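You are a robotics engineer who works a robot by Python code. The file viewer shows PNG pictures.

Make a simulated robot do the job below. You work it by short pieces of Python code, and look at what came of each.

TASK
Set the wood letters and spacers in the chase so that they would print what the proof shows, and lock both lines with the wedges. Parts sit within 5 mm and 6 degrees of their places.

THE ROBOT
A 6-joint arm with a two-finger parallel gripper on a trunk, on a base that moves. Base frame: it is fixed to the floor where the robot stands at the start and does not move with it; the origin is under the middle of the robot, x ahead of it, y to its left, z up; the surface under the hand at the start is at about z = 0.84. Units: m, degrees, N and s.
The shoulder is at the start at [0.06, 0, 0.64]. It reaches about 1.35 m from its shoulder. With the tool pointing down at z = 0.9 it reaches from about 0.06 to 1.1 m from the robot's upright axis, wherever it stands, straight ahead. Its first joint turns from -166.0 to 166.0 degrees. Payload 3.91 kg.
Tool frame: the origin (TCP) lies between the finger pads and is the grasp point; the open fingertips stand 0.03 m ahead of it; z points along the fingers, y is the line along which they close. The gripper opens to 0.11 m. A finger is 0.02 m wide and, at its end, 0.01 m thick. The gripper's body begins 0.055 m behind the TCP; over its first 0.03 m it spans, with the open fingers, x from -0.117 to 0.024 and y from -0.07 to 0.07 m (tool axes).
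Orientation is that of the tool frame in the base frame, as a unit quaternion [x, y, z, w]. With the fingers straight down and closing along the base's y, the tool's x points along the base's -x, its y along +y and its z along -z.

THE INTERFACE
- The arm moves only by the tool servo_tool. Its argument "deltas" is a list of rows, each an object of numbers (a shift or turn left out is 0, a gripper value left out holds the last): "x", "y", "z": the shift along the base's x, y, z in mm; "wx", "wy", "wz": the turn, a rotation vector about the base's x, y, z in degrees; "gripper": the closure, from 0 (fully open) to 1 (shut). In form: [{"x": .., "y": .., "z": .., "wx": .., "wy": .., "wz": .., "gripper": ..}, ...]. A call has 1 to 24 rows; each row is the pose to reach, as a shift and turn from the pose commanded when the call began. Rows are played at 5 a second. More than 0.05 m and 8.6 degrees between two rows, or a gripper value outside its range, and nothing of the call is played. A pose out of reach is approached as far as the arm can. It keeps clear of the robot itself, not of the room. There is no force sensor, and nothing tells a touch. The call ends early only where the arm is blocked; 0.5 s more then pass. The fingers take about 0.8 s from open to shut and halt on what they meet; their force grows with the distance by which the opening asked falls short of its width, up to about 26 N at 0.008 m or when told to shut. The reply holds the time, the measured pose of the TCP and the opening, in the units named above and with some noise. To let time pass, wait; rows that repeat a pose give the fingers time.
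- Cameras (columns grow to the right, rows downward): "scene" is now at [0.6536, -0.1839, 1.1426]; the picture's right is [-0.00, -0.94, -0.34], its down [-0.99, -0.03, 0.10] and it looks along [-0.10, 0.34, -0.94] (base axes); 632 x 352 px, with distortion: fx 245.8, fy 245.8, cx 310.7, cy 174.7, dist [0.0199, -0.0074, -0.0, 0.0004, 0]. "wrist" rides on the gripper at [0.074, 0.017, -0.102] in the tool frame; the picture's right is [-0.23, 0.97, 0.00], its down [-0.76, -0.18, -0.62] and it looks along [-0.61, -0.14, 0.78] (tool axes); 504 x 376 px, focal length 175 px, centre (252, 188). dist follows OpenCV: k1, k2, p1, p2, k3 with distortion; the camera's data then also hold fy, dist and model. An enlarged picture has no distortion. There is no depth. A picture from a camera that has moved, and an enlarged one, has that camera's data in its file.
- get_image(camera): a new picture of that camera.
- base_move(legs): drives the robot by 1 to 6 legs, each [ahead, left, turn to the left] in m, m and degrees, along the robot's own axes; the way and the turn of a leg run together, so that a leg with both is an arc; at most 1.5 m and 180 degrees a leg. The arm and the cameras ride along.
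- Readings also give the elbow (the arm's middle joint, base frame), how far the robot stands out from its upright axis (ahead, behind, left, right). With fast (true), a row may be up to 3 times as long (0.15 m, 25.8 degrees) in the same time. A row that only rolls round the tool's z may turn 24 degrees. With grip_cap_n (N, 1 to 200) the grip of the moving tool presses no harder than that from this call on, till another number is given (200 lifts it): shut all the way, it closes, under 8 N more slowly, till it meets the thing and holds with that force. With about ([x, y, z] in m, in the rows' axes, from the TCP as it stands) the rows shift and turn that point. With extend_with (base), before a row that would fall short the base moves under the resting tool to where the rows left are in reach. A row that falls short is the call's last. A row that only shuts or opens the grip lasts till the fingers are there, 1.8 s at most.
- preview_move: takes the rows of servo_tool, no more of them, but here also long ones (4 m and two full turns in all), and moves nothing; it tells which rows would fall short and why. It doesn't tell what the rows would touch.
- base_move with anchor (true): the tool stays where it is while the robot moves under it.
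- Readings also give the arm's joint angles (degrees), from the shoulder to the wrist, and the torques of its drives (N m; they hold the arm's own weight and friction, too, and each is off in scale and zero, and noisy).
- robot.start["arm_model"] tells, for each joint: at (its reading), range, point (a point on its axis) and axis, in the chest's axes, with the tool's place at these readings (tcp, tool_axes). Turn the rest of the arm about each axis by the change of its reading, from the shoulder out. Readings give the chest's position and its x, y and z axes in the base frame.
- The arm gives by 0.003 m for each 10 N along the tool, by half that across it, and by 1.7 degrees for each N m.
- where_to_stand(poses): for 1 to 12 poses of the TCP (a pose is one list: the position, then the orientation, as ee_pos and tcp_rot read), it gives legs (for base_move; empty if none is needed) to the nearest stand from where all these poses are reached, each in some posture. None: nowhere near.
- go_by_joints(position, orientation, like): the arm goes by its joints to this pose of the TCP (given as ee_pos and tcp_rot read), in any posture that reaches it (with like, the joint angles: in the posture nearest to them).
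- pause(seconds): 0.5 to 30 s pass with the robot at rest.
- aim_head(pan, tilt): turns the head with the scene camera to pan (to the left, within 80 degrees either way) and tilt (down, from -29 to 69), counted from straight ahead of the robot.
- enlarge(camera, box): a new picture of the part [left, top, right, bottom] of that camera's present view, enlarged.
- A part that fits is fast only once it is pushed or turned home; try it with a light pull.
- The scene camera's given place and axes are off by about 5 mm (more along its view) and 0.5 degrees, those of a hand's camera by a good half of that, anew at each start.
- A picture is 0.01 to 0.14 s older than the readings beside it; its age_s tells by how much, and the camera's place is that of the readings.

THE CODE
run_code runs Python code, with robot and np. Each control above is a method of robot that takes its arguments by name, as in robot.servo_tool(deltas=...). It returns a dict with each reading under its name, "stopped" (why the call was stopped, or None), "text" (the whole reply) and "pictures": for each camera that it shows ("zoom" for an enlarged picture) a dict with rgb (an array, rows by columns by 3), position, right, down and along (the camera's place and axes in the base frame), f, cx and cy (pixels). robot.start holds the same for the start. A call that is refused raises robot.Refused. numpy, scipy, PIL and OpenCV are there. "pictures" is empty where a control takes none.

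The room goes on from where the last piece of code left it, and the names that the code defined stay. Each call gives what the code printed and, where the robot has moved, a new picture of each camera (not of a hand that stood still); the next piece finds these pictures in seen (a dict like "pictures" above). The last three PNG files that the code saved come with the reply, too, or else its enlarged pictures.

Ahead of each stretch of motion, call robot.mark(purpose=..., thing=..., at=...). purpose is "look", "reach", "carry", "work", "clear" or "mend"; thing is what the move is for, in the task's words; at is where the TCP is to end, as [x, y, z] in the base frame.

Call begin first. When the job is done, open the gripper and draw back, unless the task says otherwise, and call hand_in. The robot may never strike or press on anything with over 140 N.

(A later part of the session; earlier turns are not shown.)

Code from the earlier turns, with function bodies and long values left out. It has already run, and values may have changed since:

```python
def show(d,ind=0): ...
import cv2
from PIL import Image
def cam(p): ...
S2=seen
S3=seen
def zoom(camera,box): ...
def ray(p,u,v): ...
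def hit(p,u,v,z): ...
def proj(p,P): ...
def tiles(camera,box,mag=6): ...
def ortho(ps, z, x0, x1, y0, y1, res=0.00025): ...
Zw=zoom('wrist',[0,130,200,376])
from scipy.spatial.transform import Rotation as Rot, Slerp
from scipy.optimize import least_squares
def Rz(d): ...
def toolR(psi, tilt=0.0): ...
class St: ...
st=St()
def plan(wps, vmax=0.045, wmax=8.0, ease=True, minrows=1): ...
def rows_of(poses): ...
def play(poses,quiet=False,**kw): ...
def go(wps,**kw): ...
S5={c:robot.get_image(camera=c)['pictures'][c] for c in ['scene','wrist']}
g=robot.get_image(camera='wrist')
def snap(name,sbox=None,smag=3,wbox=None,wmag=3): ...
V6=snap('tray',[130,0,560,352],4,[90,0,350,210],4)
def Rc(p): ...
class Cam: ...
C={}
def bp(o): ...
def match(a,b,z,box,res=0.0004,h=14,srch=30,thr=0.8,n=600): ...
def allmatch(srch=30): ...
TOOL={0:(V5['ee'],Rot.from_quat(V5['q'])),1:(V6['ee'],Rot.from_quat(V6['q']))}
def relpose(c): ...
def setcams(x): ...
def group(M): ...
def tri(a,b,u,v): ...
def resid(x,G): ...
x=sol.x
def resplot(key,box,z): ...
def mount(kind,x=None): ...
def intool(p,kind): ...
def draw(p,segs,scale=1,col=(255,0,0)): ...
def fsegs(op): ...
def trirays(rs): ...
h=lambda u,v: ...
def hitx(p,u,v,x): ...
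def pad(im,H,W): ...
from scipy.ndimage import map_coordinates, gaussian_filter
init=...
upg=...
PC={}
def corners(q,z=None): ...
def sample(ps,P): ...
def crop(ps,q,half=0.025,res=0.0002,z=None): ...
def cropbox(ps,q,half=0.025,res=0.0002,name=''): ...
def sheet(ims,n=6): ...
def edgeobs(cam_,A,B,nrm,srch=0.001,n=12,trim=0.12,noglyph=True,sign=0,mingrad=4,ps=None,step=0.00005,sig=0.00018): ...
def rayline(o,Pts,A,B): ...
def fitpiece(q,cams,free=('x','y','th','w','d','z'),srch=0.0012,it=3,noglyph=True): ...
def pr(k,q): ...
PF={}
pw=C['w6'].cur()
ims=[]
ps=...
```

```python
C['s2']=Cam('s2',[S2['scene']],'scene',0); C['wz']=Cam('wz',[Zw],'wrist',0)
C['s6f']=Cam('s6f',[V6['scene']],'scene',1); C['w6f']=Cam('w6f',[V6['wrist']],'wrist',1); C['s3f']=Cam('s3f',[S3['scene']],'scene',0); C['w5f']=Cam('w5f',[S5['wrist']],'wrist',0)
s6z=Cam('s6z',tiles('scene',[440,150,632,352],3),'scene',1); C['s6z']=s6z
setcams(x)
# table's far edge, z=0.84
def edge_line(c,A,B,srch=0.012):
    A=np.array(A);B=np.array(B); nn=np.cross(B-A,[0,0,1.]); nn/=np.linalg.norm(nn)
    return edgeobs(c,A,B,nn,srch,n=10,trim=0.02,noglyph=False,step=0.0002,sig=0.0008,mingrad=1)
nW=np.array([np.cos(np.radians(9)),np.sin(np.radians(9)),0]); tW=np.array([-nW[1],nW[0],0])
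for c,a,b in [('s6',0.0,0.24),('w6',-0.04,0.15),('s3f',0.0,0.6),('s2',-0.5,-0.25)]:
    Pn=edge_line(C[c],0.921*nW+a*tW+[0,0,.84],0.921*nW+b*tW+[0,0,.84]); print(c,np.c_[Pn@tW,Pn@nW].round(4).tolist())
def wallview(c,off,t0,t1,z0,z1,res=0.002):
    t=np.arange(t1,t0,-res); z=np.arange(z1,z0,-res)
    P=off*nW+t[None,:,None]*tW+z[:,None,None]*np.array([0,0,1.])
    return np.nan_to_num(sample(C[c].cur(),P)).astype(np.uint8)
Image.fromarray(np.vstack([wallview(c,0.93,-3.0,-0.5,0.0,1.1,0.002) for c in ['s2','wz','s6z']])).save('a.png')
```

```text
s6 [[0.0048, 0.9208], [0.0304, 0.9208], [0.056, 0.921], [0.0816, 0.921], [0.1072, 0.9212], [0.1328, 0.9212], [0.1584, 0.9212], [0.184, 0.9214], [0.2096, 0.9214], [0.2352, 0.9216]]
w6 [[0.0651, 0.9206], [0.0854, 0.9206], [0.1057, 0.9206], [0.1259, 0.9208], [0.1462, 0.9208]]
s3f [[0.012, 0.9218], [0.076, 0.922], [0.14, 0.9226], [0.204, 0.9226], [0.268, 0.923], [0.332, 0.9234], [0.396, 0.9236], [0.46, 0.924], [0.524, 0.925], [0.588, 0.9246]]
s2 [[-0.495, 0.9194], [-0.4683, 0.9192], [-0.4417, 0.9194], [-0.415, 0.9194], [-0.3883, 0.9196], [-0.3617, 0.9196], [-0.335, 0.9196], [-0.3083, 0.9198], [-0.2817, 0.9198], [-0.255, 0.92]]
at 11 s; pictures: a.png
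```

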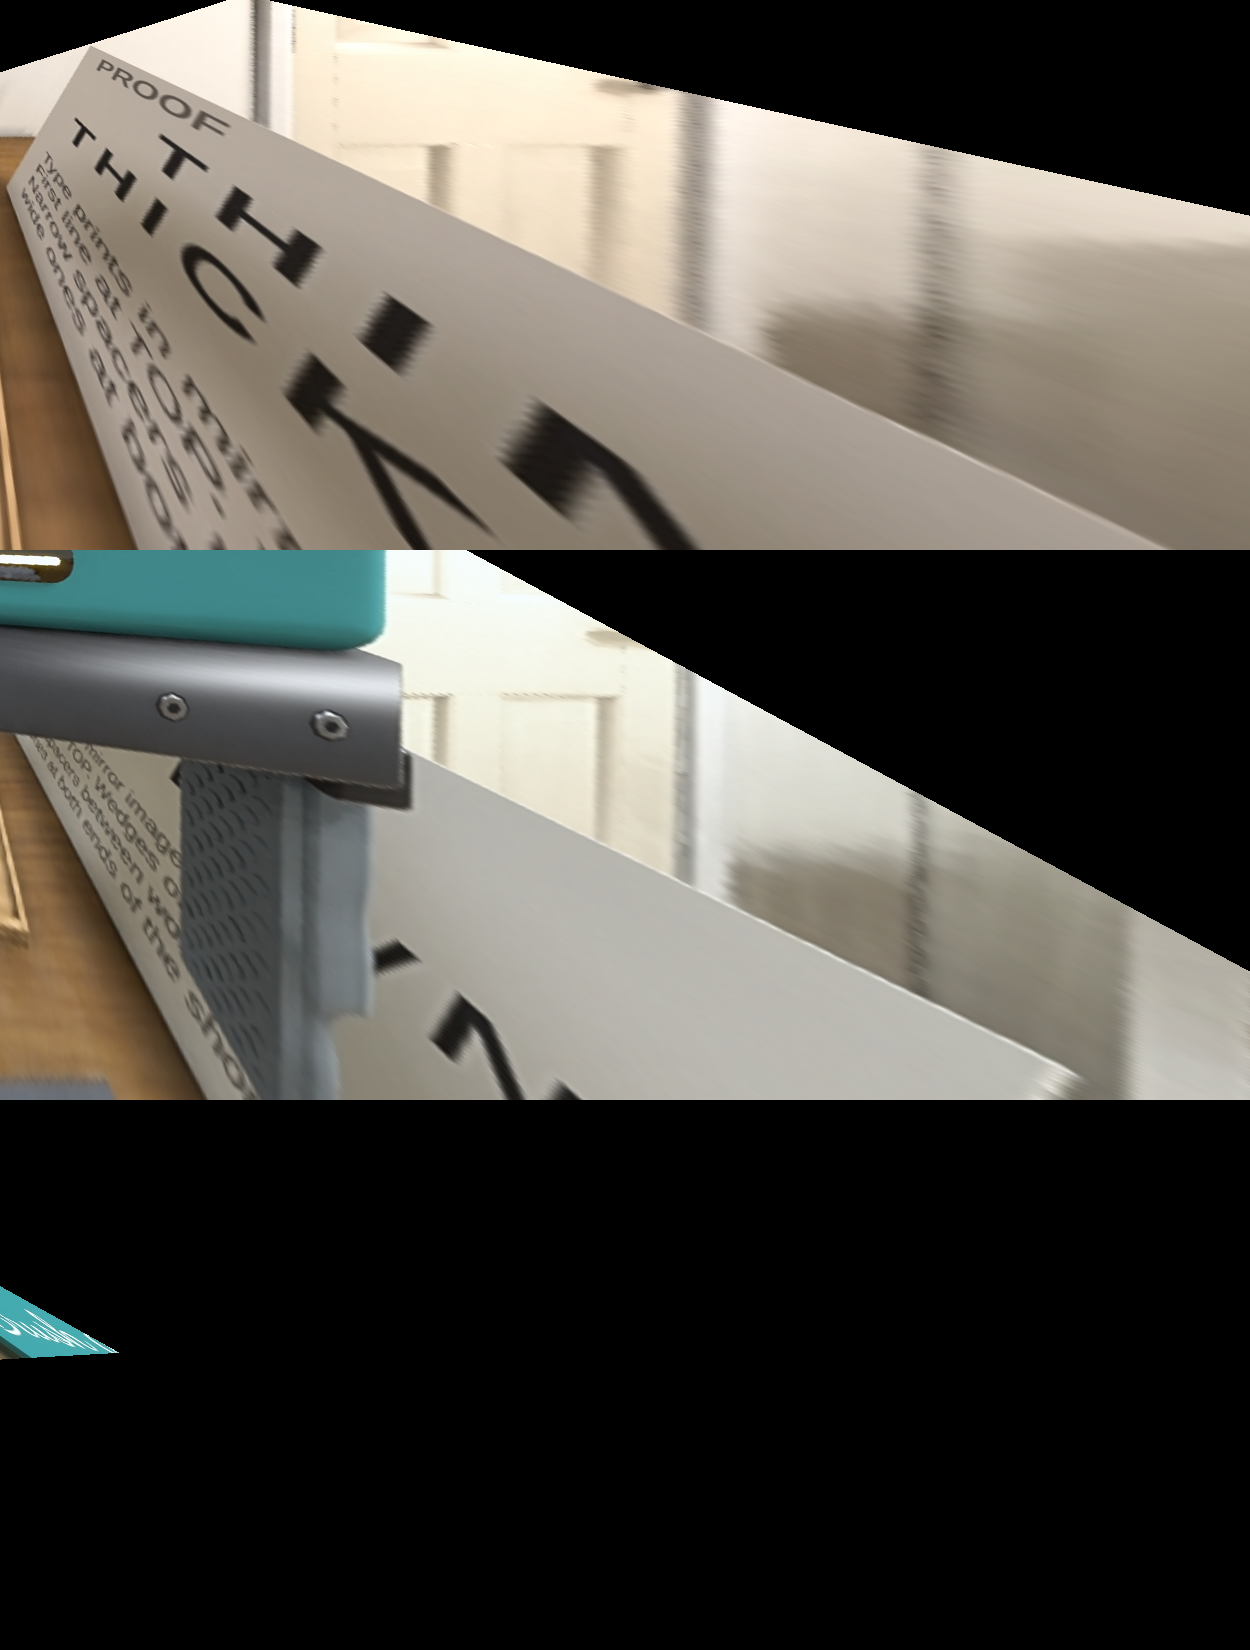

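```python
HZ=[zoom('wrist',[40,215,208,340]),zoom('wrist',[336,175,504,300])]
Image.fromarray(np.hstack([HZ[0]['rgb'],HZ[1]['rgb']])).resize((2016,752),Image.LANCZOS).save('a.png')
# card
s2=C['s2'].cur()[0]; wz=C['wz'].cur()[0]; s5=intool(S5['scene'],'scene')
A=hit(s2,275.5,99,0.84); B=hit(wz,271,1.5,0.84); print('card foot',A.round(3),B.round(3))
n_=np.cross(B-A,[0,0,1.]); n_/=np.linalg.norm(n_); print(n_)
# top corners lie in the vertical planes through the foot corners
for p,uv,F in [(s2,(448.5,3),A),(wz,(69,143),B)]:
    o,d=ray(p,*uv); e=(B-A)/np.linalg.norm(B-A); t=((F-o)@e)/(d@e); print('top',(o+t*d).round(3))
```

```text
card foot [ 0.919 -0.331  0.84 ] [ 0.58 -0.38  0.84]
[-0.14333707  0.98967393  0.        ]
top [ 0.937 -0.453  1.05 ]
top [ 0.598 -0.505  1.048]
at 11 s; pictures: none, as the robot has not moved
```

View /workdir/runs/start0/a.png

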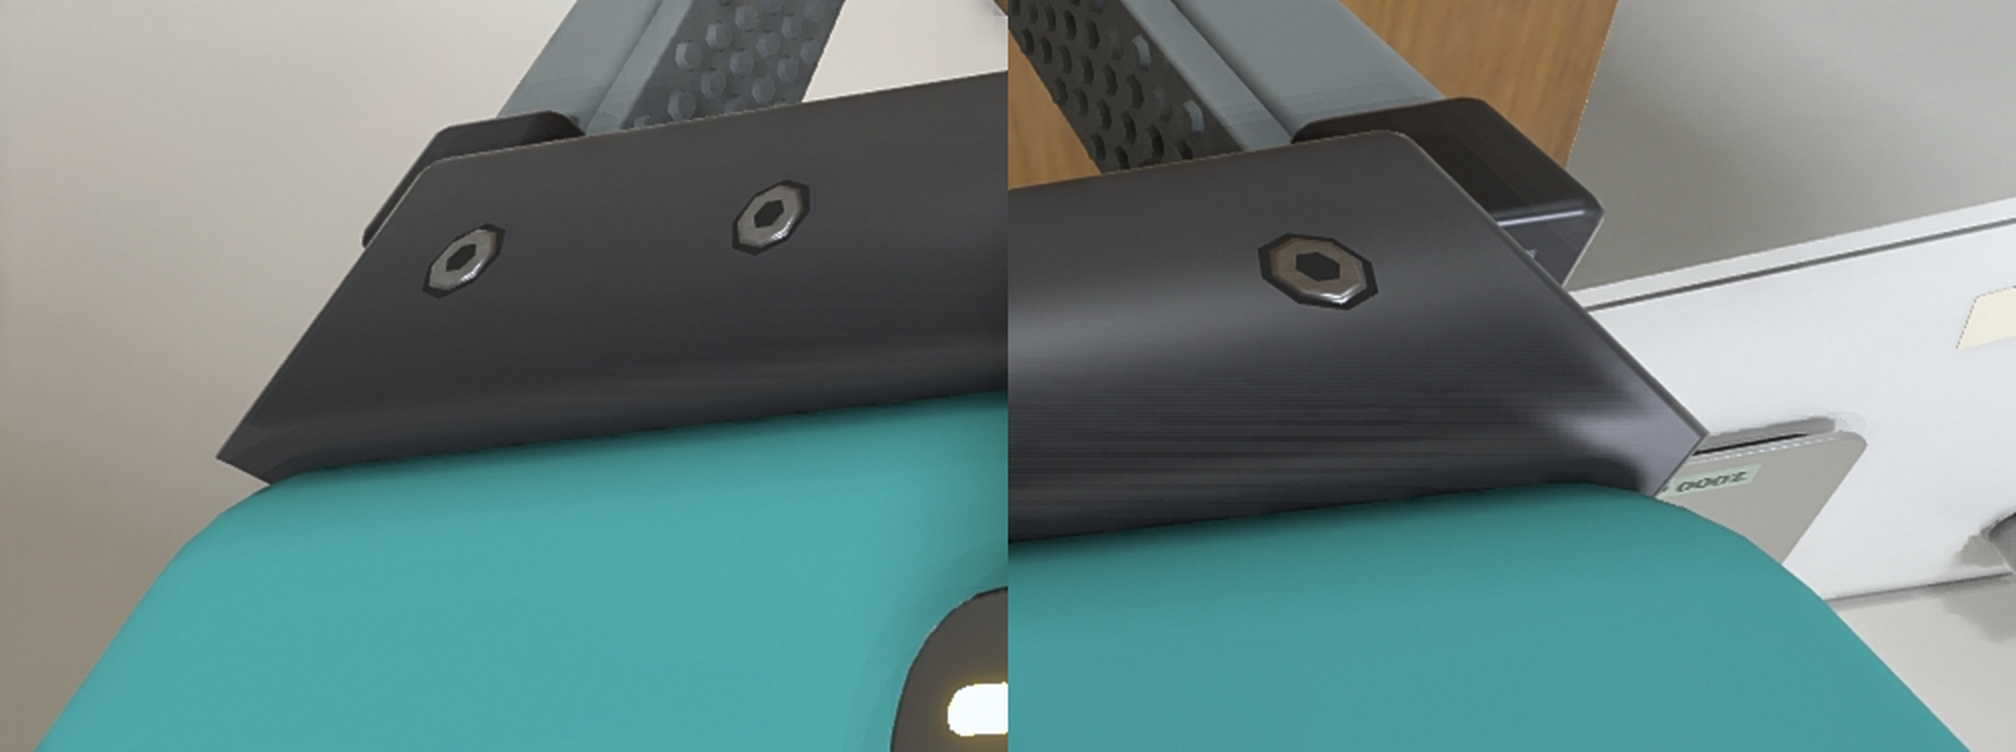

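```python
def symm(ul,ur):
    o1,d1=ray(intool(HZ[0],'wrist'),*h(*ul)); o2,d2=ray(intool(HZ[1],'wrist'),*h(ur[0]-1008,ur[1]))
    Mi=np.array([1,-1,1.]); P,e=trirays([(o1*Mi,d1*Mi),(o2,d2)]); return (P*1000).round(1),np.round(e,2)
for n_,ul,ur in [('bar low',(428,162),(1402,128)),('bar top',(217,457),(1707,438)),('screw',(461,260),(1317,267)),('teal',(205,528),(1720,520))]: print(n_,symm(ul,ur))
for nm,k,uv in [('teal edge',0,(35,750)),('teal edge',0,(170,563)),('teal edge',1,(1965-1008,750)),('teal edge',1,(1800-1008,580))]:
    for xx in (0.024,0.035,0.045): print(nm,(hitx(intool(HZ[k],'wrist'),*h(*uv),xx)*1000).round(1),end=' ')
    print()
# chase fit
CH=dict(x=0.5455,y=-0.175,th=9.1,z=0.858,L=0.245,pitch=0.0554,rail=0.010)
def chP(ch,a,b,z=None):
    t=np.radians(ch['th']); return np.array([ch['x']+a*np.cos(t)-b*np.sin(t),ch['y']+a*np.sin(t)+b*np.cos(t),ch['z'] if z is None else z])
def prof(c,ch,axis,at,rng,z=None,wid=0.01,step=0.0001):
    s=np.arange(rng[0],rng[1],step); w=np.linspace(-wid,wid,21)
    P=np.array([[chP(ch,si,at+wi,z) if axis=='a' else chP(ch,at+wi,si,z) for si in s] for wi in w])
    return s,np.nanmean(sample(c.cur(),P).mean(2),0)
def groove(c,ch,axis,at,s0,wid=0.008,srch=0.003):
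    s,I=prof(c,ch,axis,at,(s0-srch-0.001,s0+srch+0.001),wid=wid,step=0.00005)
    if np.isnan(I).any(): return None
    g=gaussian_filter(I,4,order=2); g[:20]=0; g[-20:]=0; j=g.argmax(); return s[j],g[j]
for c in ['s4','s5','w5','s3']:
    print(c,[None if (g:=groove(C[c],CH,'a',b,0)) is None else round(g[0]*1000,2) for b in (0.1,0.05,0,-0.05,-0.1)],
      [None if (g:=groove(C[c],CH,'b',a,s0,0.003,0.004)) is None else round(g[0]*1000,2) for s0 in (0.1225,-0.1225) for a in (0.05,-0.05)])
```

```text
bar low (array([ 22.1,  55. , -57.6]), array([0.03, 0.03]))
bar top (array([ 22.3,  54.5, -76.5]), array([0.1, 0.1]))
screw (array([ 23. ,  45.5, -66.5]), array([0.04, 0.04]))
teal (array([ 21.7,  52.7, -79.7]), array([0.09, 0.09]))
teal edge [ 24.  -50.4 -89.3] teal edge [ 35.  -34.6 -92. ] teal edge [ 45.  -20.3 -94.4] 
teal edge [ 24.  -50.1 -82.3] teal edge [ 35.  -34.4 -86.6] teal edge [ 45.  -20.1 -90.6] 
teal edge [ 24.   51.7 -88.2] teal edge [ 35.   43.  -91.2] teal edge [ 45.   35.2 -93.9] 
teal edge [ 24.   51.7 -82.9] teal edge [ 35.   43.  -87.1] teal edge [ 45.   35.2 -91. ] 
s4 [np.float64(-0.25), np.float64(-0.25), np.float64(-0.25), np.float64(-0.25), np.float64(-0.25)] [np.float64(122.55), np.float64(122.55), np.float64(-123.25), np.float64(-123.2)]
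s5 [np.float64(-0.25), np.float64(-0.25), np.float64(-0.25), np.float64(-0.25), np.float64(-0.25)] [np.float64(122.5), np.float64(122.55), np.float64(-123.2), np.float64(-123.15)]
w5 [np.float64(-0.05), np.float64(-0.05), np.float64(-0.05), np.float64(-0.1), np.float64(-0.1)] [np.float64(122.6), np.float64(122.45), np.float64(-123.8), np.float64(-123.65)]
code27:16: RuntimeWarning: Mean of empty slice
  return s,np.nanmean(sample(c.cur(),P).mean(2),0)
s3 [np.float64(-0.4), np.float64(-0.35), np.float64(-0.45), None, None] [np.float64(122.7), np.float64(122.8), None, None]
at 11 s; pictures: none, as the robot has not moved
```

```python
CH['x'],CH['y'],_=chP(CH,-0.0002,-0.00035); CH['L']=0.2448
def face(c,A,B,z0,z1,res=0.0002,ext=0.004):
    L=np.linalg.norm(B-A); e=(B-A)/L; t=np.arange(-ext,L+ext,res); z=np.arange(z1,z0,-res)
    P=np.array([A[0],A[1],0])+t[None,:,None]*e+z[:,None,None]*np.array([0,0,1.])
    im=np.nan_to_num(sample(c.cur(),P)).astype(np.uint8)
    for zz in np.arange(0.84,z1,0.005):
        v=int(round((z1-zz)/res)); im[v:v+1,:8]=(0,255,0); im[v:v+1,-8:]=(0,255,0); cv2.putText(im,'%d'%round(zz*1000-800),(9,v+4),0,0.35,(0,255,0),1)
    return im
ims=[]
for k,c,i in [('P','s6',3),('T1','s6',1),('N2','s6',3),('wedge1','s3',1),('wedge1','s6',2),('wide2','s3',1),('wedge2','s3',1),('wedge2','s3',2),('wedge1','w6',2)]:
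    cs=corners(PF[k]); ims.append(face(C[c],cs[i],cs[(i+1)%4],0.836,0.878))
ims2=[face(C['s4'],chP(CH,0.045,0.1224),chP(CH,0.010,0.1224),0.836,0.878),face(C['s4'],chP(CH,0.045,-0.1224),chP(CH,0.010,-0.1224),0.836,0.878),face(C['s3'],chP(CH,0.045,0.1224),chP(CH,0.010,0.1224),0.836,0.878),face(C['s5'],chP(CH,-0.0454,0.1224),chP(CH,-0.0454,0.08),0.836,0.878)]
a=np.hstack(ims[:5]); b=np.hstack(ims[5:]); c=np.hstack(ims2); W_=max(a.shape[1],b.shape[1],c.shape[1])
im=np.vstack([pad(i,i.shape[0],W_) for i in (a,b,c)]); Image.fromarray(im).resize((int(W_*1.8),int(im.shape[0]*1.8)),Image.LANCZOS).save('a.png')
def segd(p,a,b):
    t=np.clip((p-a)@(b-a)/((b-a)@(b-a)),0,1); return np.linalg.norm(p-a-t*(b-a))
def polyd(A,B):
    A=A[:,:2];B=B[:,:2]
    if cv2.intersectConvexConvex((A*1000).astype(np.float32),(B*1000).astype(np.float32))[0]>0: return -1e-3
    return min(min(segd(p,Q[i],Q[(i+1)%4]) for p in Pp for i in range(4)) for Pp,Q in((A,B),(B,A)))
def fingers(q,op,offb=0):
    t=np.radians(q['th']); a=np.array([np.cos(t),np.sin(t)]); b=np.array([-a[1],a[0]])
    return [corners(dict(x=q['x']+s*a[0]*(op/2+.005)+b[0]*offb,y=q['y']+s*a[1]*(op/2+.005)+b[1]*offb,th=q['th'],d=.01,w=.02,z=0)) for s in(1,-1)]
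order=['wide1','T2','H2','I2','N1','narrow2','U','P','wide2','wedge2','T1','H1','I1','C','K','narrow1','D','O','W','N2','wedge1']
left=set(PF)
for k in order:
    left.discard(k)
    print(k,[ (lambda m:(round(m[0]*1000,1),m[1]))(min((polyd(f,corners(PF[o])),o) for f in fingers(PF[k],0.044,ob) for o in left)) for ob in ((0.004,-0.004) if PF[k]['w']<0.02 else (0,))],'wall',round((0.921-np.array([PF[k]['x'],PF[k]['y'],0])@nW)*1000))
```

```text
wide1 [(np.float64(1.1), 'K')] wall 325
T2 [(np.float64(5.0), 'T1')] wall 117
H2 [(np.float64(9.8), 'narrow1')] wall 318
I2 [(-1.0, 'N1'), (np.float64(0.5), 'N1')] wall 205
N1 [(np.float64(0.4), 'U')] wall 162
narrow2 [(np.float64(35.6), 'C'), (np.float64(27.7), 'C')] wall 87
U [(np.float64(7.1), 'E')] wall 161
P [(np.float64(5.5), 'wedge1')] wall 61
wide2 [(np.float64(16.0), 'wedge1')] wall 116
wedge2 [(np.float64(10.4), 'H1'), (np.float64(3.6), 'H1')] wall 289
T1 [(np.float64(0.1), 'C')] wall 71
H1 [(np.float64(33.6), 'O')] wall 237
I1 [(np.float64(11.3), 'W'), (np.float64(15.0), 'D')] wall 206
C [(np.float64(26.9), 'R')] wall 59
K [(np.float64(8.6), 'O')] wall 272
narrow1 [(np.float64(24.9), 'W'), (np.float64(24.4), 'N2')] wall 324
D [(np.float64(27.6), 'W')] wall 202
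O [(np.float64(35.8), 'W')] wall 215
W [(np.float64(10.4), 'A')] wall 246
N2 [(np.float64(9.0), 'A')] wall 317
wedge1 [(np.float64(81.6), 'E'), (np.float64(81.9), 'E')] wall 59
at 11 s; pictures: a.png
```

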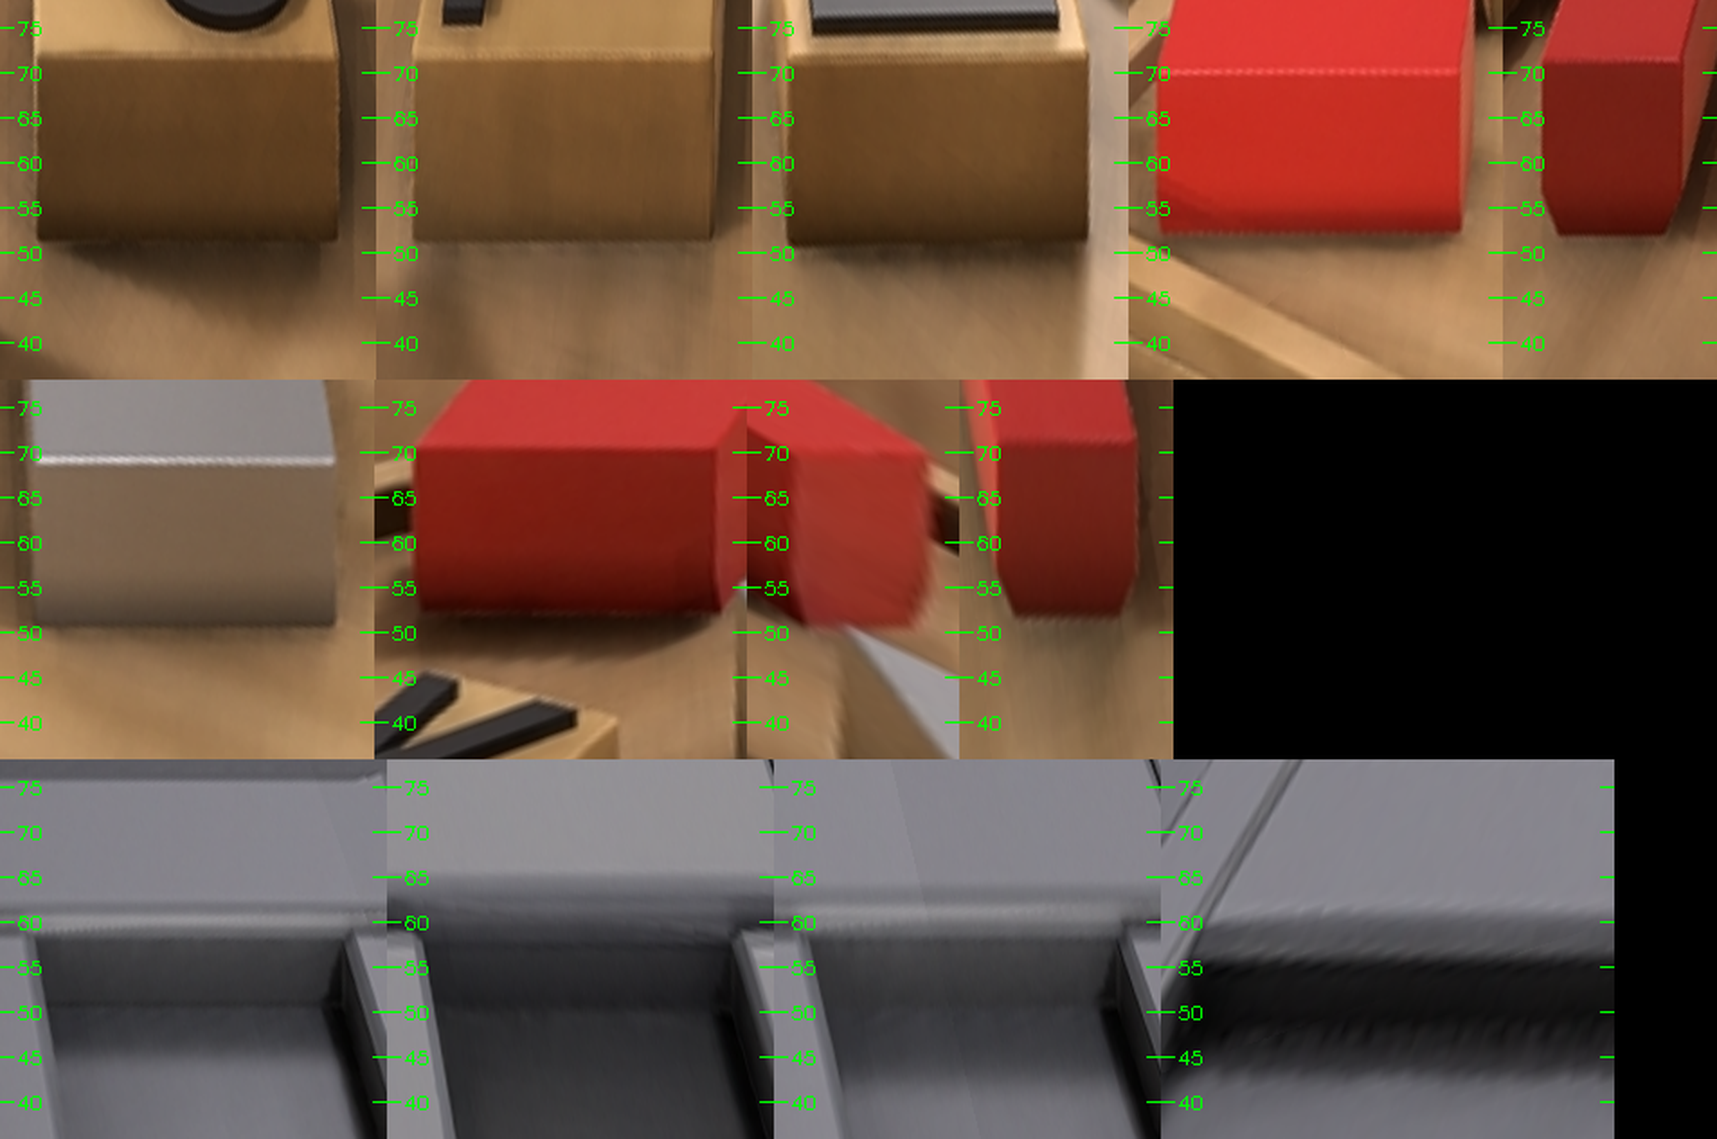

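```python
SH=np.array([0.00097,-0.0001,0.0027])
old={k:(c.p.copy(),c.R.copy()) for k,c in C.items()}
MT={k:(mount(k)[0]+SH,mount(k)[1]) for k in('scene','wrist')}
def intool(p,kind):
    q=dict(p); rp,rR=MT[kind]; q['position']=rp; q['right'],q['down'],q['along']=rR.T; return q
# move the whole map so that it agrees with the readings at both stands on average
dW=np.mean([TOOL[v][1].apply(SH)-x[12+6*v:15+6*v]*1e-3 for v in(0,1)],0); print(dW*1000)
for c in C.values(): c.p=c.p+dW
for q in list(PF.values())+[CH]: q['x']+=dW[0]; q['y']+=dW[1]; q['z']+=dW[2]
for v,k in((0,'s5'),(1,'s6')):
    Rt=C[k].R@MT['scene'][1].T; pt=C[k].p-Rt@MT['scene'][0]; print('vision - reading',((pt-TOOL[v][0])*1000).round(2),np.degrees((Rot.from_matrix(Rt)*TOOL[v][1].inv()).as_rotvec()).round(2))
ZT=0.8515+dW[2]; print(ZT,CH)
def best_off(k,left,op=0.041):
    q=PF[k]; lo=0.011-q['w']/2; out=[]
    for fl in ((1,-1) if k[0] in 'HINOwn' else (1,)):
        r=[(round(min(polyd(f,corners(PF[o])) for f in fingers(q,op,fl*ob) for o in left if np.hypot(PF[o]['x']-q['x'],PF[o]['y']-q['y'])<0.12 or o=='E')*1000,1),round(ob*1000,1)) for ob in np.linspace(lo,max(lo+0.001,q['w']/2-0.007),5)]
        out.append(r)
    return out
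order=['T2','H2','I1','C','K','narrow1','D','O','W','N1','wide1','T1','H1','I2','N2','narrow2','U','P','wide2','wedge2','wedge1']
left=set(PF)
np.set_printoptions(legacy='1.25')
for k in order:
    left.discard(k); print(k,round(PF[k]['th']),best_off(k,left))
```

```text
[-0.43769912 -0.52849857 -2.70049119]
vision - reading [ 0.46  0.13 -0.04] [0.09 0.02 0.06]
vision - reading [-0.46 -0.13  0.04] [-0.09 -0.02 -0.05]
0.8487995088082723 {'x': np.float64(0.544920173437587), 'y': np.float64(-0.17590572501957935), 'th': 9.1, 'z': np.float64(0.8552995088082722), 'L': 0.2448, 'pitch': 0.0554, 'rail': 0.01}
T2 43 [[(6.5, -0.8), (6.2, 0.6), (5.4, 2.0), (4.7, 3.4), (4.0, 4.8)]]
H2 48 [[(9.5, -0.8), (10.9, 0.6), (12.2, 2.0), (13.6, 3.4), (14.9, 4.8)], [(11.1, -0.8), (9.8, 0.6), (8.5, 2.0), (7.1, 3.4), (5.8, 4.8)]]
I1 110 [[(10.8, 4.1), (10.6, 4.4), (10.3, 4.6), (10.1, 4.9), (9.9, 5.1)], [(16.5, 4.1), (16.5, 4.4), (16.5, 4.6), (16.5, 4.9), (16.3, 5.1)]]
C 145 [[(13.8, -0.8), (12.4, 0.6), (11.0, 2.0), (9.5, 3.4), (8.1, 4.8)]]
K 141 [[(6.1, -0.8), (5.4, 0.6), (4.6, 2.0), (3.9, 3.4), (3.2, 4.8)]]
narrow1 28 [[(26.4, 4.3), (26.4, 4.5), (26.4, 4.8), (26.5, 5.0), (26.5, 5.3)], [(23.4, 4.3), (23.2, 4.5), (23.0, 4.8), (22.7, 5.0), (22.5, 5.3)]]
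D -67 [[(28.9, -0.8), (29.2, 0.6), (29.4, 2.0), (29.7, 3.4), (30.0, 4.8)]]
O 29 [[(9.3, -0.8), (9.0, 0.6), (7.7, 2.0), (6.3, 3.4), (4.9, 4.8)], [(8.8, -0.8), (9.5, 0.6), (8.5, 2.0), (7.4, 3.4), (6.3, 4.8)]]
W -146 [[(15.4, -4.9), (12.3, -1.4), (9.2, 2.0), (6.1, 5.4), (3.0, 8.8)]]
N1 109 [[(1.9, -0.8), (1.9, 0.6), (1.9, 2.0), (1.9, 3.4), (1.9, 4.8)], [(1.9, -0.8), (1.9, 0.6), (1.9, 2.0), (2.3, 3.4), (3.2, 4.8)]]
wide1 -8 [[(43.0, -8.7), (37.8, -3.4), (32.6, 2.0), (27.5, 7.3), (22.5, 12.7)], [(26.2, -8.7), (31.3, -3.4), (36.5, 2.0), (41.7, 7.3), (46.9, 12.7)]]
T1 -89 [[(23.1, -0.8), (22.5, 0.6), (21.9, 2.0), (21.4, 3.4), (21.0, 4.8)]]
H1 -25 [[(3.3, -0.8), (3.3, 0.6), (3.7, 2.0), (4.6, 3.4), (5.7, 4.8)], [(3.3, -0.8), (3.3, 0.6), (3.3, 2.0), (3.3, 3.4), (3.3, 4.8)]]
I2 14 [[(19.3, 4.1), (19.5, 4.4), (19.7, 4.6), (20.0, 4.9), (20.2, 5.1)], [(12.4, 4.1), (12.2, 4.4), (12.0, 4.6), (11.9, 4.9), (11.7, 5.1)]]
N2 -32 [[(9.9, -0.8), (8.4, 0.6), (7.0, 2.0), (5.6, 3.4), (4.2, 4.8)], [(8.2, -0.8), (9.6, 0.6), (11.0, 2.0), (12.4, 3.4), (13.9, 4.8)]]
narrow2 51 [[(37.0, 4.3), (37.2, 4.5), (37.4, 4.8), (37.5, 5.0), (37.7, 5.3)], [(30.8, 4.3), (30.7, 4.5), (30.5, 4.8), (30.3, 5.0), (30.2, 5.3)]]
U 71 [[(7.9, -0.8), (8.7, 0.6), (9.5, 2.0), (10.2, 3.4), (11.0, 4.8)]]
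P 56 [[(4.6, -0.8), (5.9, 0.6), (4.5, 2.0), (3.1, 3.4), (1.7, 4.8)]]
wide2 -22 [[(18.0, -8.7), (17.6, -3.4), (17.5, 2.0), (17.5, 7.3), (17.5, 12.7)], [(17.5, -8.7), (17.5, -3.4), (17.6, 2.0), (17.9, 7.3), (18.2, 12.7)]]
wedge2 33 [[(158.6, 3.2), (158.8, 3.4), (159.1, 3.7), (159.3, 4.0), (159.6, 4.2)], [(152.2, 3.2), (151.9, 3.4), (151.7, 3.7), (151.4, 4.0), (151.2, 4.2)]]
wedge1 -19 [[(83.1, 3.2), (83.1, 3.4), (83.1, 3.7), (83.1, 4.0), (83.1, 4.2)], [(83.3, 3.2), (83.3, 3.4), (83.3, 3.7), (83.3, 4.0), (83.4, 4.2)]]
at 11 s; pictures: none, as the robot has not moved
```

```python
def gc(op): return 1-op/0.11
EXT=[]
def note_ext():
    r=st.last; R=Rot.from_quat(r['tcp_rot']); bx,by,hd=r['robot x, y, heading']; so=r['stands out']; e=np.array(r['ee_pos'])
    for nm,d,s in(('ahead',np.array([1.,0,0]),so[0]),('left',np.array([0,1.,0]),so[2]),('right',np.array([0,-1.,0]),so[3])):
        d=Rz(hd).apply(d)
        if s>0.306:
            ex=s-(e-[bx,by,0])@d; dt=R.inv().apply(d); EXT.append((dt,ex,r['opening'])); print('  extent',nm,'tool dir',dt.round(2),'%.1f mm'%(ex*1000))
def toolpose():
    r=st.last; return np.array(r['ee_pos']),Rot.from_quat(r['tcp_rot'])
def boxes(kind,Pts,pad_=4):
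    p,R=toolpose(); base=dict(S5[kind]); q=intool(base,kind); uv=proj(q,R.inv().apply(np.array(Pts)-p))
    W,H=(632,352) if kind=='scene' else (504,376)
    return [max(0,uv[:,0].min()-pad_),max(0,uv[:,1].min()-pad_),min(W,uv[:,0].max()+pad_),min(H,uv[:,1].max()+pad_)]
def look(Pts,smag=2.5,wmag=3):
    p,R=toolpose(); out=[]
    for kind,mag in(('scene',smag),('wrist',wmag)):
        c=Cam(kind,tiles(kind,boxes(kind,Pts),mag),kind,-1); c.p=p+R.apply(MT[kind][0]); c.R=R.as_matrix()@MT[kind][1]; c.tool=(p,R); out.append(c)
    return out
def ab(th):
    t=np.radians(th); return np.array([np.cos(t),np.sin(t),0]),np.array([-np.sin(t),np.cos(t),0])
ZG=0.011   # fingertips above the foot of a part
def grasp_pose(q,psi,offb=0.0,offa=0.0,tilt=0.0,zfoot=None):
    a,b=ab(q['th']); R=toolR(psi,tilt); zf=q['z']-q['h'] if zfoot is None else zfoot
    tip=np.array([q['x'],q['y'],zf+ZG+0.008*abs(np.sin(np.radians(tilt)))])+b*offb+a*offa
    return tip-R.apply([0,0,0.03]),R
for k,q in PF.items(): q['h']=0.018 if k[:3] in('wid','nar') else 0.020
def big(q,m=0.012):
    qq=dict(q); qq['w']+=2*m; qq['d']+=2*m; return corners(qq)
k='T2'; q=PF[k]; psi=q['th']+90
pg,Rg=grasp_pose(q,psi)
robot.mark(purpose='reach',thing='letter T',at=pg.round(4).tolist())
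go([(pg+[0,0,0.06],Rg,gc(0.041)),(pg+[0,0,0.03],Rg,None,0.03)]); note_ext()
cams=look(big(q)); qf=fitpiece(q,cams,free=('x','y','th','z'),srch=0.002); pr('map',q); pr('now',qf)
Image.fromarray(np.hstack([cropbox(c.cur(),qf,0.04,0.00015) for c in cams])).save('a.png')
```

```text
t 13.0 pos [0.7703, 0.2747, 0.922] err mm [0.1 1.4 2.3] rot [0.14 0.32 0.02] open 0.0407 J [-21.1, 16.3, 0.0, 85.3, 0.2, 78.4, -112.1] tq [1.24, -38.54, -2.05, -26.02, 0.35, -0.16, 0.03] stop None
  extent ahead tool dir [ 0.68 -0.73 -0.01] 60.4 mm
  extent left tool dir [-0.73 -0.68  0.  ] 104.8 mm
map      x 0.7702 y 0.2733 th   43.21 w 23.70 d 33.70 z 0.8687 n 133 med 0.10
now      x 0.7708 y 0.2736 th   43.45 w 23.70 d 33.70 z 0.8678 n 65 med 0.05
at 13 s; pictures: scene, wrist, a.png
```

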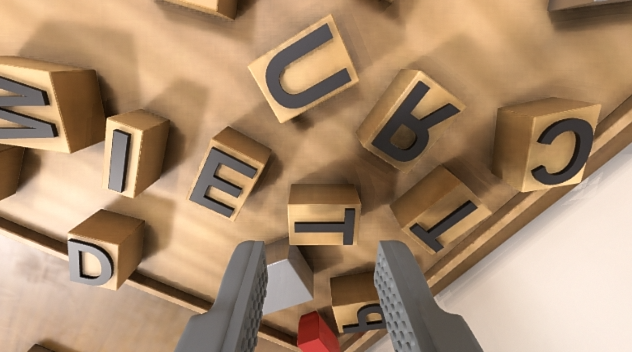

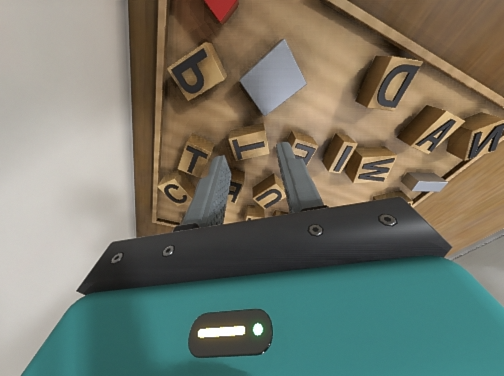

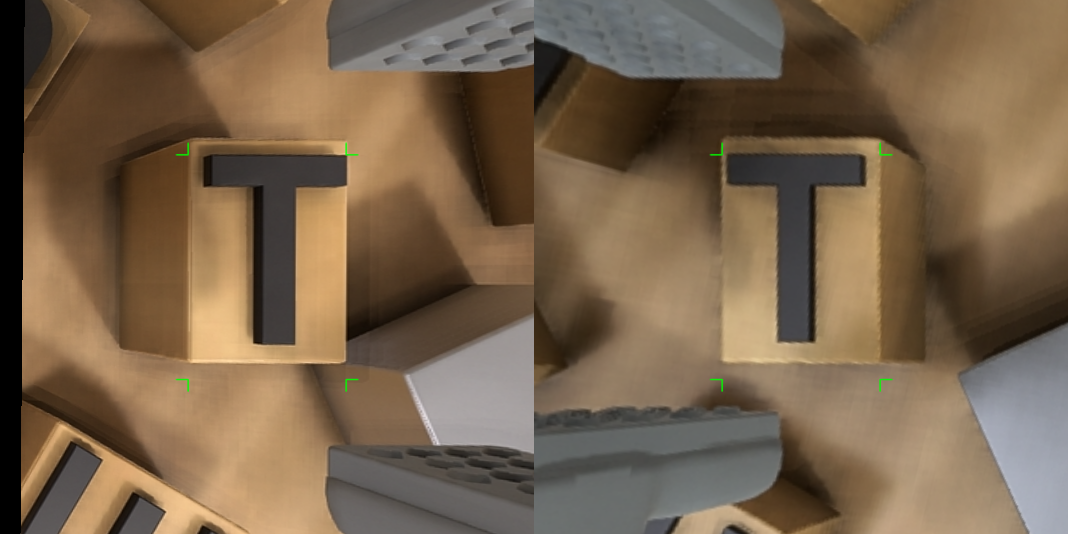

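```python
def gradmap(im):
    f=im.astype(np.float32); dark=((f.max(2)<115)&(f[...,0]-f[...,2]<22))|(f.sum(2)==0)
    f=cv2.GaussianBlur(f,(0,0),1.2); gx=np.linalg.norm(cv2.Sobel(f,-1,1,0),axis=2)/8; gy=np.linalg.norm(cv2.Sobel(f,-1,0,1),axis=2)/8
    m=cv2.dilate(dark.astype(np.uint8),np.ones((7,7),np.uint8))>0
    gx=np.minimum(gx,6); gy=np.minimum(gy,6); gx[m]=1.5; gy[m]=1.5; return gx,gy
def coarse(q,cams,rng=0.005,rz=0.004,res=0.0002):
    half=max(q['w'],q['d'])/2+rng+0.008; a,b=ab(q['th']); c0=half/res; maps=[]
    for c in cams:
        gx,gy=gradmap(crop(c.cur(),q,half,res)); hw,hd=q['w']/2/res,q['d']/2/res
        kx=np.zeros((2*int(hd+2)+1,2*int(hw+2)+1),np.float32); ky=kx.copy(); cy_,cx_=kx.shape[0]//2,kx.shape[1]//2
        kx[cy_-int(hd):cy_+int(hd),[cx_-int(round(hw)),cx_+int(round(hw))]]=1/hd; ky[[cy_-int(round(hd)),cy_+int(round(hd))],cx_-int(hw):cx_+int(hw)]=1/hw
        maps.append(cv2.GaussianBlur(cv2.filter2D(gx,-1,kx)+cv2.filter2D(gy,-1,ky),(0,0),1.0))
    g=np.arange(-rng,rng,0.0002); A_,B_,Z_=np.meshgrid(g,g,np.arange(-rz,rz,0.0002),indexing='ij'); m0=np.array([q['x'],q['y'],q['z']])
    P=m0+A_.reshape(-1,1)*a+B_.reshape(-1,1)*b+Z_.reshape(-1,1)*np.array([0,0,1.]); sc=0
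    for c,mp in zip(cams,maps):
        Q=c.p+(P-c.p)*((q['z']-c.p[2])/(P[:,2]-c.p[2]))[:,None]-m0
        sc=sc+map_coordinates(mp,[c0-Q@a/res,c0-Q@b/res],order=1)
    P=P[sc.argmax()]; q=dict(q); q['x'],q['y'],q['z']=P; return q
def locate(q,cams,name=''):
    qf=fitpiece(coarse(q,cams),cams,free=('x','y','th','z'),srch=0.0008)
    print('seen - map mm',(np.array([qf[i]-q[i] for i in 'xyz'])*1000).round(2),'th',round(qf['th']-q['th'],2),'n',qf['n'],'med',round(qf['rms'],2))
    return qf
qf=locate(q,cams); pr('free',fitpiece(qf,cams,srch=0.0006))
Image.fromarray(np.hstack([cropbox(c.cur(),qf,0.04,0.00015) for c in cams])).save('a.png')
allc=look([chP(dict(x=.76,y=.28,th=0,z=.868),a,b) for a in(-.1,.1) for b in(-.1,.1)],2.5,3)
dd=np.array([qf[i]-q[i] for i in 'xyz'])
for k2 in ['T2','U','E','R','wide2','P','I1','D']:
    q2=dict(PF[k2]); q2['x']+=dd[0]; q2['y']+=dd[1]; q2['z']+=dd[2]; print(k2,end=' '); locate(q2,allc)
```

```text
seen - map mm [ 2.44  1.95 -0.81] th 0.04 n 96 med 0.06
free     x 0.7726 y 0.2753 th   43.24 w 23.75 d 33.81 z 0.8679 n 95 med 0.03
T2 seen - map mm [ 0.01 -0.01 -0.02] th 0.16 n 96 med 0.08
U seen - map mm [ 0.06 -0.05  0.25] th 0.01 n 86 med 0.03
E seen - map mm [ 0.08  0.08 -0.01] th -0.04 n 65 med 0.06
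R seen - map mm [ 0.   -0.05  0.05] th 0.02 n 72 med 0.06
wide2 seen - map mm [ 0.49  0.01 -0.79] th 0.15 n 55 med 0.03
P seen - map mm [-0.02  0.09  0.16] th -0.03 n 74 med 0.03
I1 seen - map mm [-0.47 -0.13 -0.17] th 0.51 n 77 med 0.07
D seen - map mm [0.11 0.04 0.42] th 0.37 n 62 med 0.03
at 13 s; pictures: a.png
```

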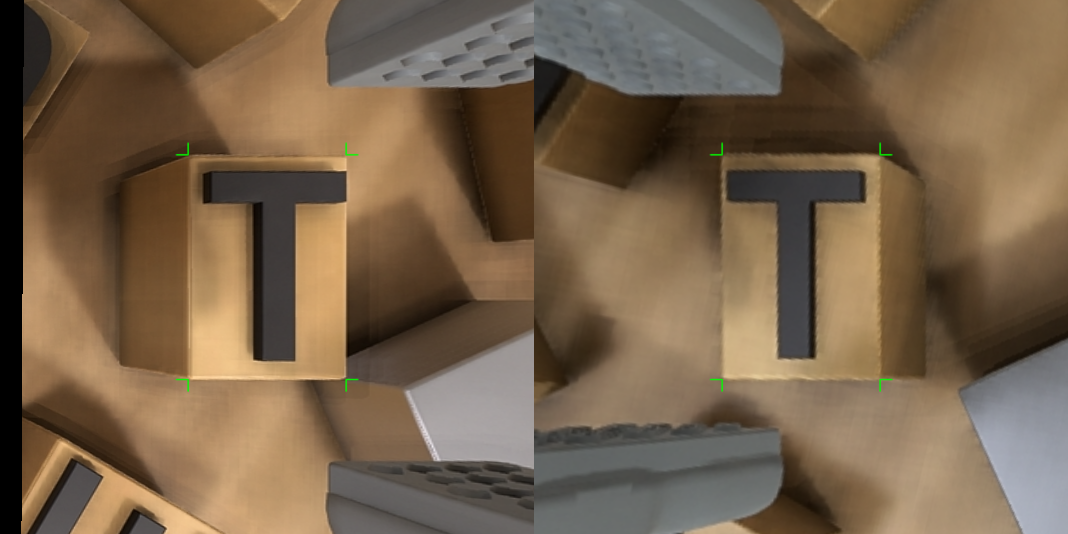

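```python
def to_cmd(p,R):
    # a pose wanted in the frame of the present reading -> the pose to command
    pm,Rm=toolpose(); return st.p+(p-pm), (R*Rm.inv())*st.R
def inhand(q):
    p,R=toolpose(); return R.inv().apply(np.array([q['x'],q['y'],q['z']])-p)
TRUE=[]
def logtrue(dd):
    p,R=toolpose(); TRUE.append((st.p.copy(),st.R,p,p-dd,st.last['joint angles'])); print('  true-cmd',((p-dd-st.p)*1000).round(2),'reading-true',(dd*1000).round(2))
logtrue(dd)
pg,Rg=grasp_pose(qf,qf['th']+90); pc,Rc_=to_cmd(pg,Rg)
go([(pc,Rc_,None)],vmax=0.012)
cams=look(big(qf)); q2=locate(qf,cams); print('in hand',(inhand(q2)*1000).round(2))
logtrue(np.array([q2[i]-q[i] for i in 'xyz']))
Image.fromarray(np.hstack([cropbox(c.cur(),q2,0.04,0.00015) for c in cams])).save('a.png')
```

```text
true-cmd [-2.31 -0.57  3.11] reading-true [ 2.44  1.95 -0.81]
t 14.3 pos [0.7719, 0.2745, 0.8891] err mm [-0.6  0.6  2.5] rot [ 0.05  0.1  -0.15] open 0.0407 J [-21.1, 16.9, 0.0, 88.0, -0.2, 74.7, -111.9] tq [0.99, -38.48, -2.13, -25.59, 0.32, -0.11, 0.05] stop None
seen - map mm [-1.13 -0.17  0.28] th 0.07 n 95 med 0.07
in hand [-0.8  -0.07 20.93]
  true-cmd [-1.89 -1.16  3.04] reading-true [ 1.3   1.79 -0.53]
at 14 s; pictures: scene, wrist, a.png
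```

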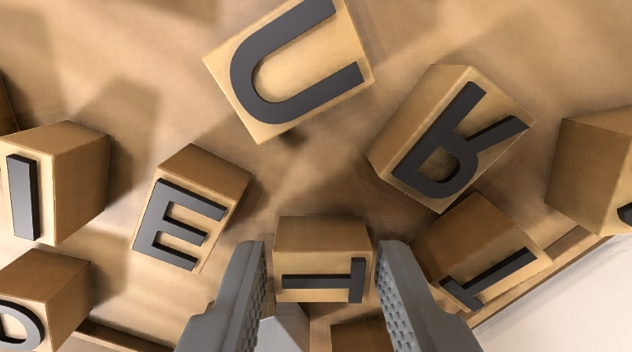

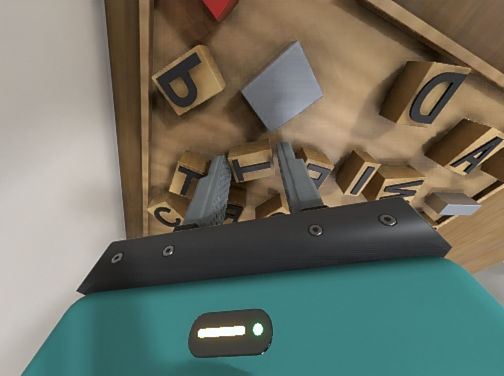

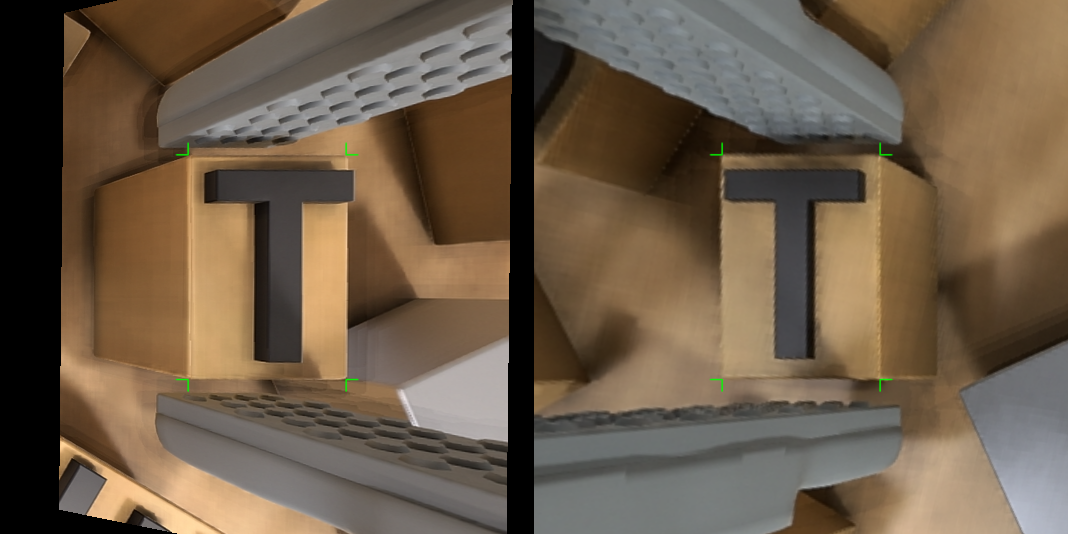

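```python
def grip(op,n=1):
    return play([(st.p.copy(),st.R,gc(op))]*n)
ZF=0.848
def slot(line,b,z):
    return chP(CH,(0.5 if line==1 else -0.5)*CH['pitch'],b,z)
grip(0.028)
cams=look(big(q2)); q3=locate(q2,cams); print('in hand',(inhand(q3)*1000).round(2))
robot.mark(purpose='carry',thing='letter T',at=slot(2,-0.1224+0.012,0.889).round(4).tolist())
p0=st.p.copy(); Rp=toolR(CH['th']+90)
ph=slot(2,-0.1224+0.012+0.008,0.870+ZG+0.03)
Rm=lambda a,R1,R2: Rot.from_rotvec(a*(R2*R1.inv()).as_rotvec())*R1
go([(p0+[0,0,0.035],st.R,None,0.025),(p0+(ph-p0)*[.15,.15,0]+[0,0,0.065],Rm(.15,st.R,Rp),None),(p0+(ph-p0)*[.85,.85,0]+[0,0,0.065],Rm(.9,st.R,Rp),None),(ph+[0,0,0.012],Rp,None,0.035),(ph,Rp,None,0.02)]); note_ext()
```

```text
t 15.0 pos [0.7722, 0.2748, 0.8894] err mm [-0.3  0.9  2.8] rot [-0.01  0.26 -0.15] open 0.033 J [-21.1, 16.9, 0.0, 87.9, -0.2, 74.8, -111.9] tq [0.6, -38.25, -1.8, -25.97, 0.19, 0.05, 0.08] stop None
seen - map mm [-0.48 -0.48  0.29] th 0.32 n 58 med 0.07
in hand [-0.75  0.98 20.94]
t 19.7 pos [0.5326, -0.2798, 0.9133] err mm [-1.2  1.6  2.3] rot [0.24 0.1  0.07] open 0.033 J [30.9, -3.4, 0.0, 110.3, 0.2, 73.2, -130.1] tq [0.84, -18.95, -1.76, -25.14, 0.32, -0.07, 0.04] stop None
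  extent ahead tool dir [ 0.16 -0.99 -0.  ] 68.1 mm
  extent right tool dir [ 0.99  0.16 -0.  ] 103.1 mm
at 20 s; pictures: scene, wrist, 151_zoom.png, 152_zoom.png
```

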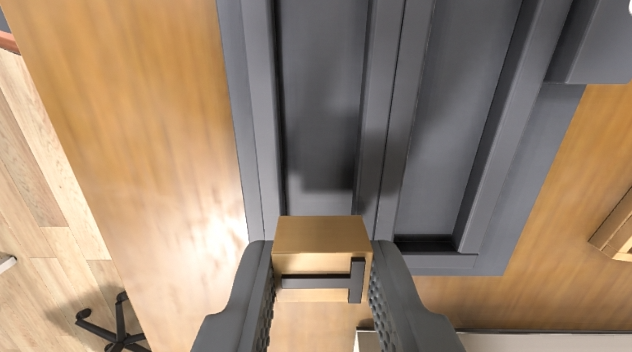

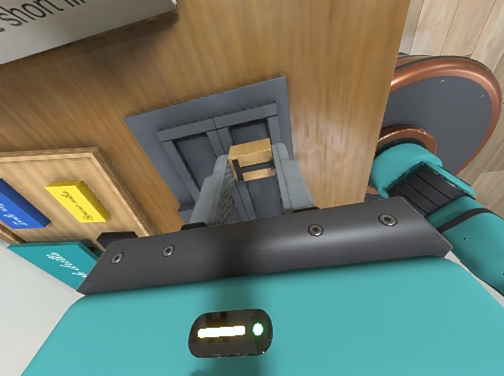

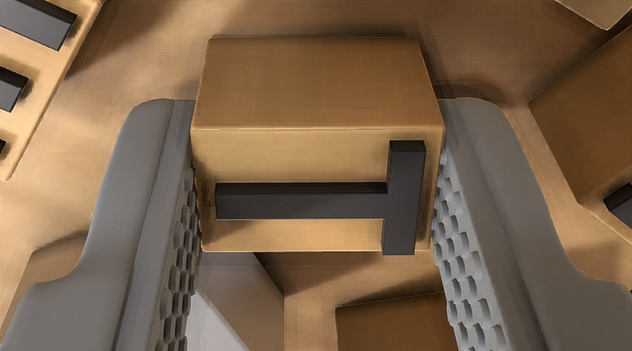

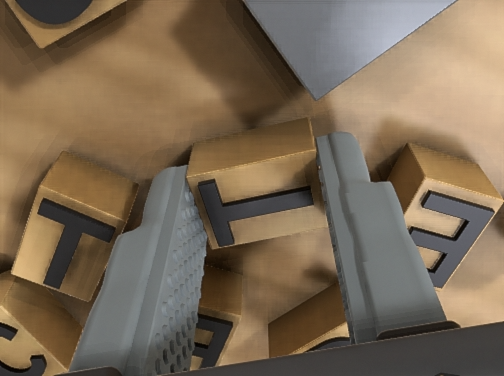

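```python
cams=look([chP(CH,a,b) for a in(-.06,.06) for b in(-.14,-.03)]+[chP(CH,-.03,-.1,.895)],2.5,4)
CHV=[(cams,toolpose())]
qq=dict(x=chP(CH,0,-.09)[0],y=chP(CH,0,-.09)[1],th=CH['th'],z=CH['z'])
Image.fromarray(np.hstack([crop(c.cur(),qq,0.07,0.00015) for c in cams])).save('a.png')
```

```text
at 20 s; pictures: a.png
```

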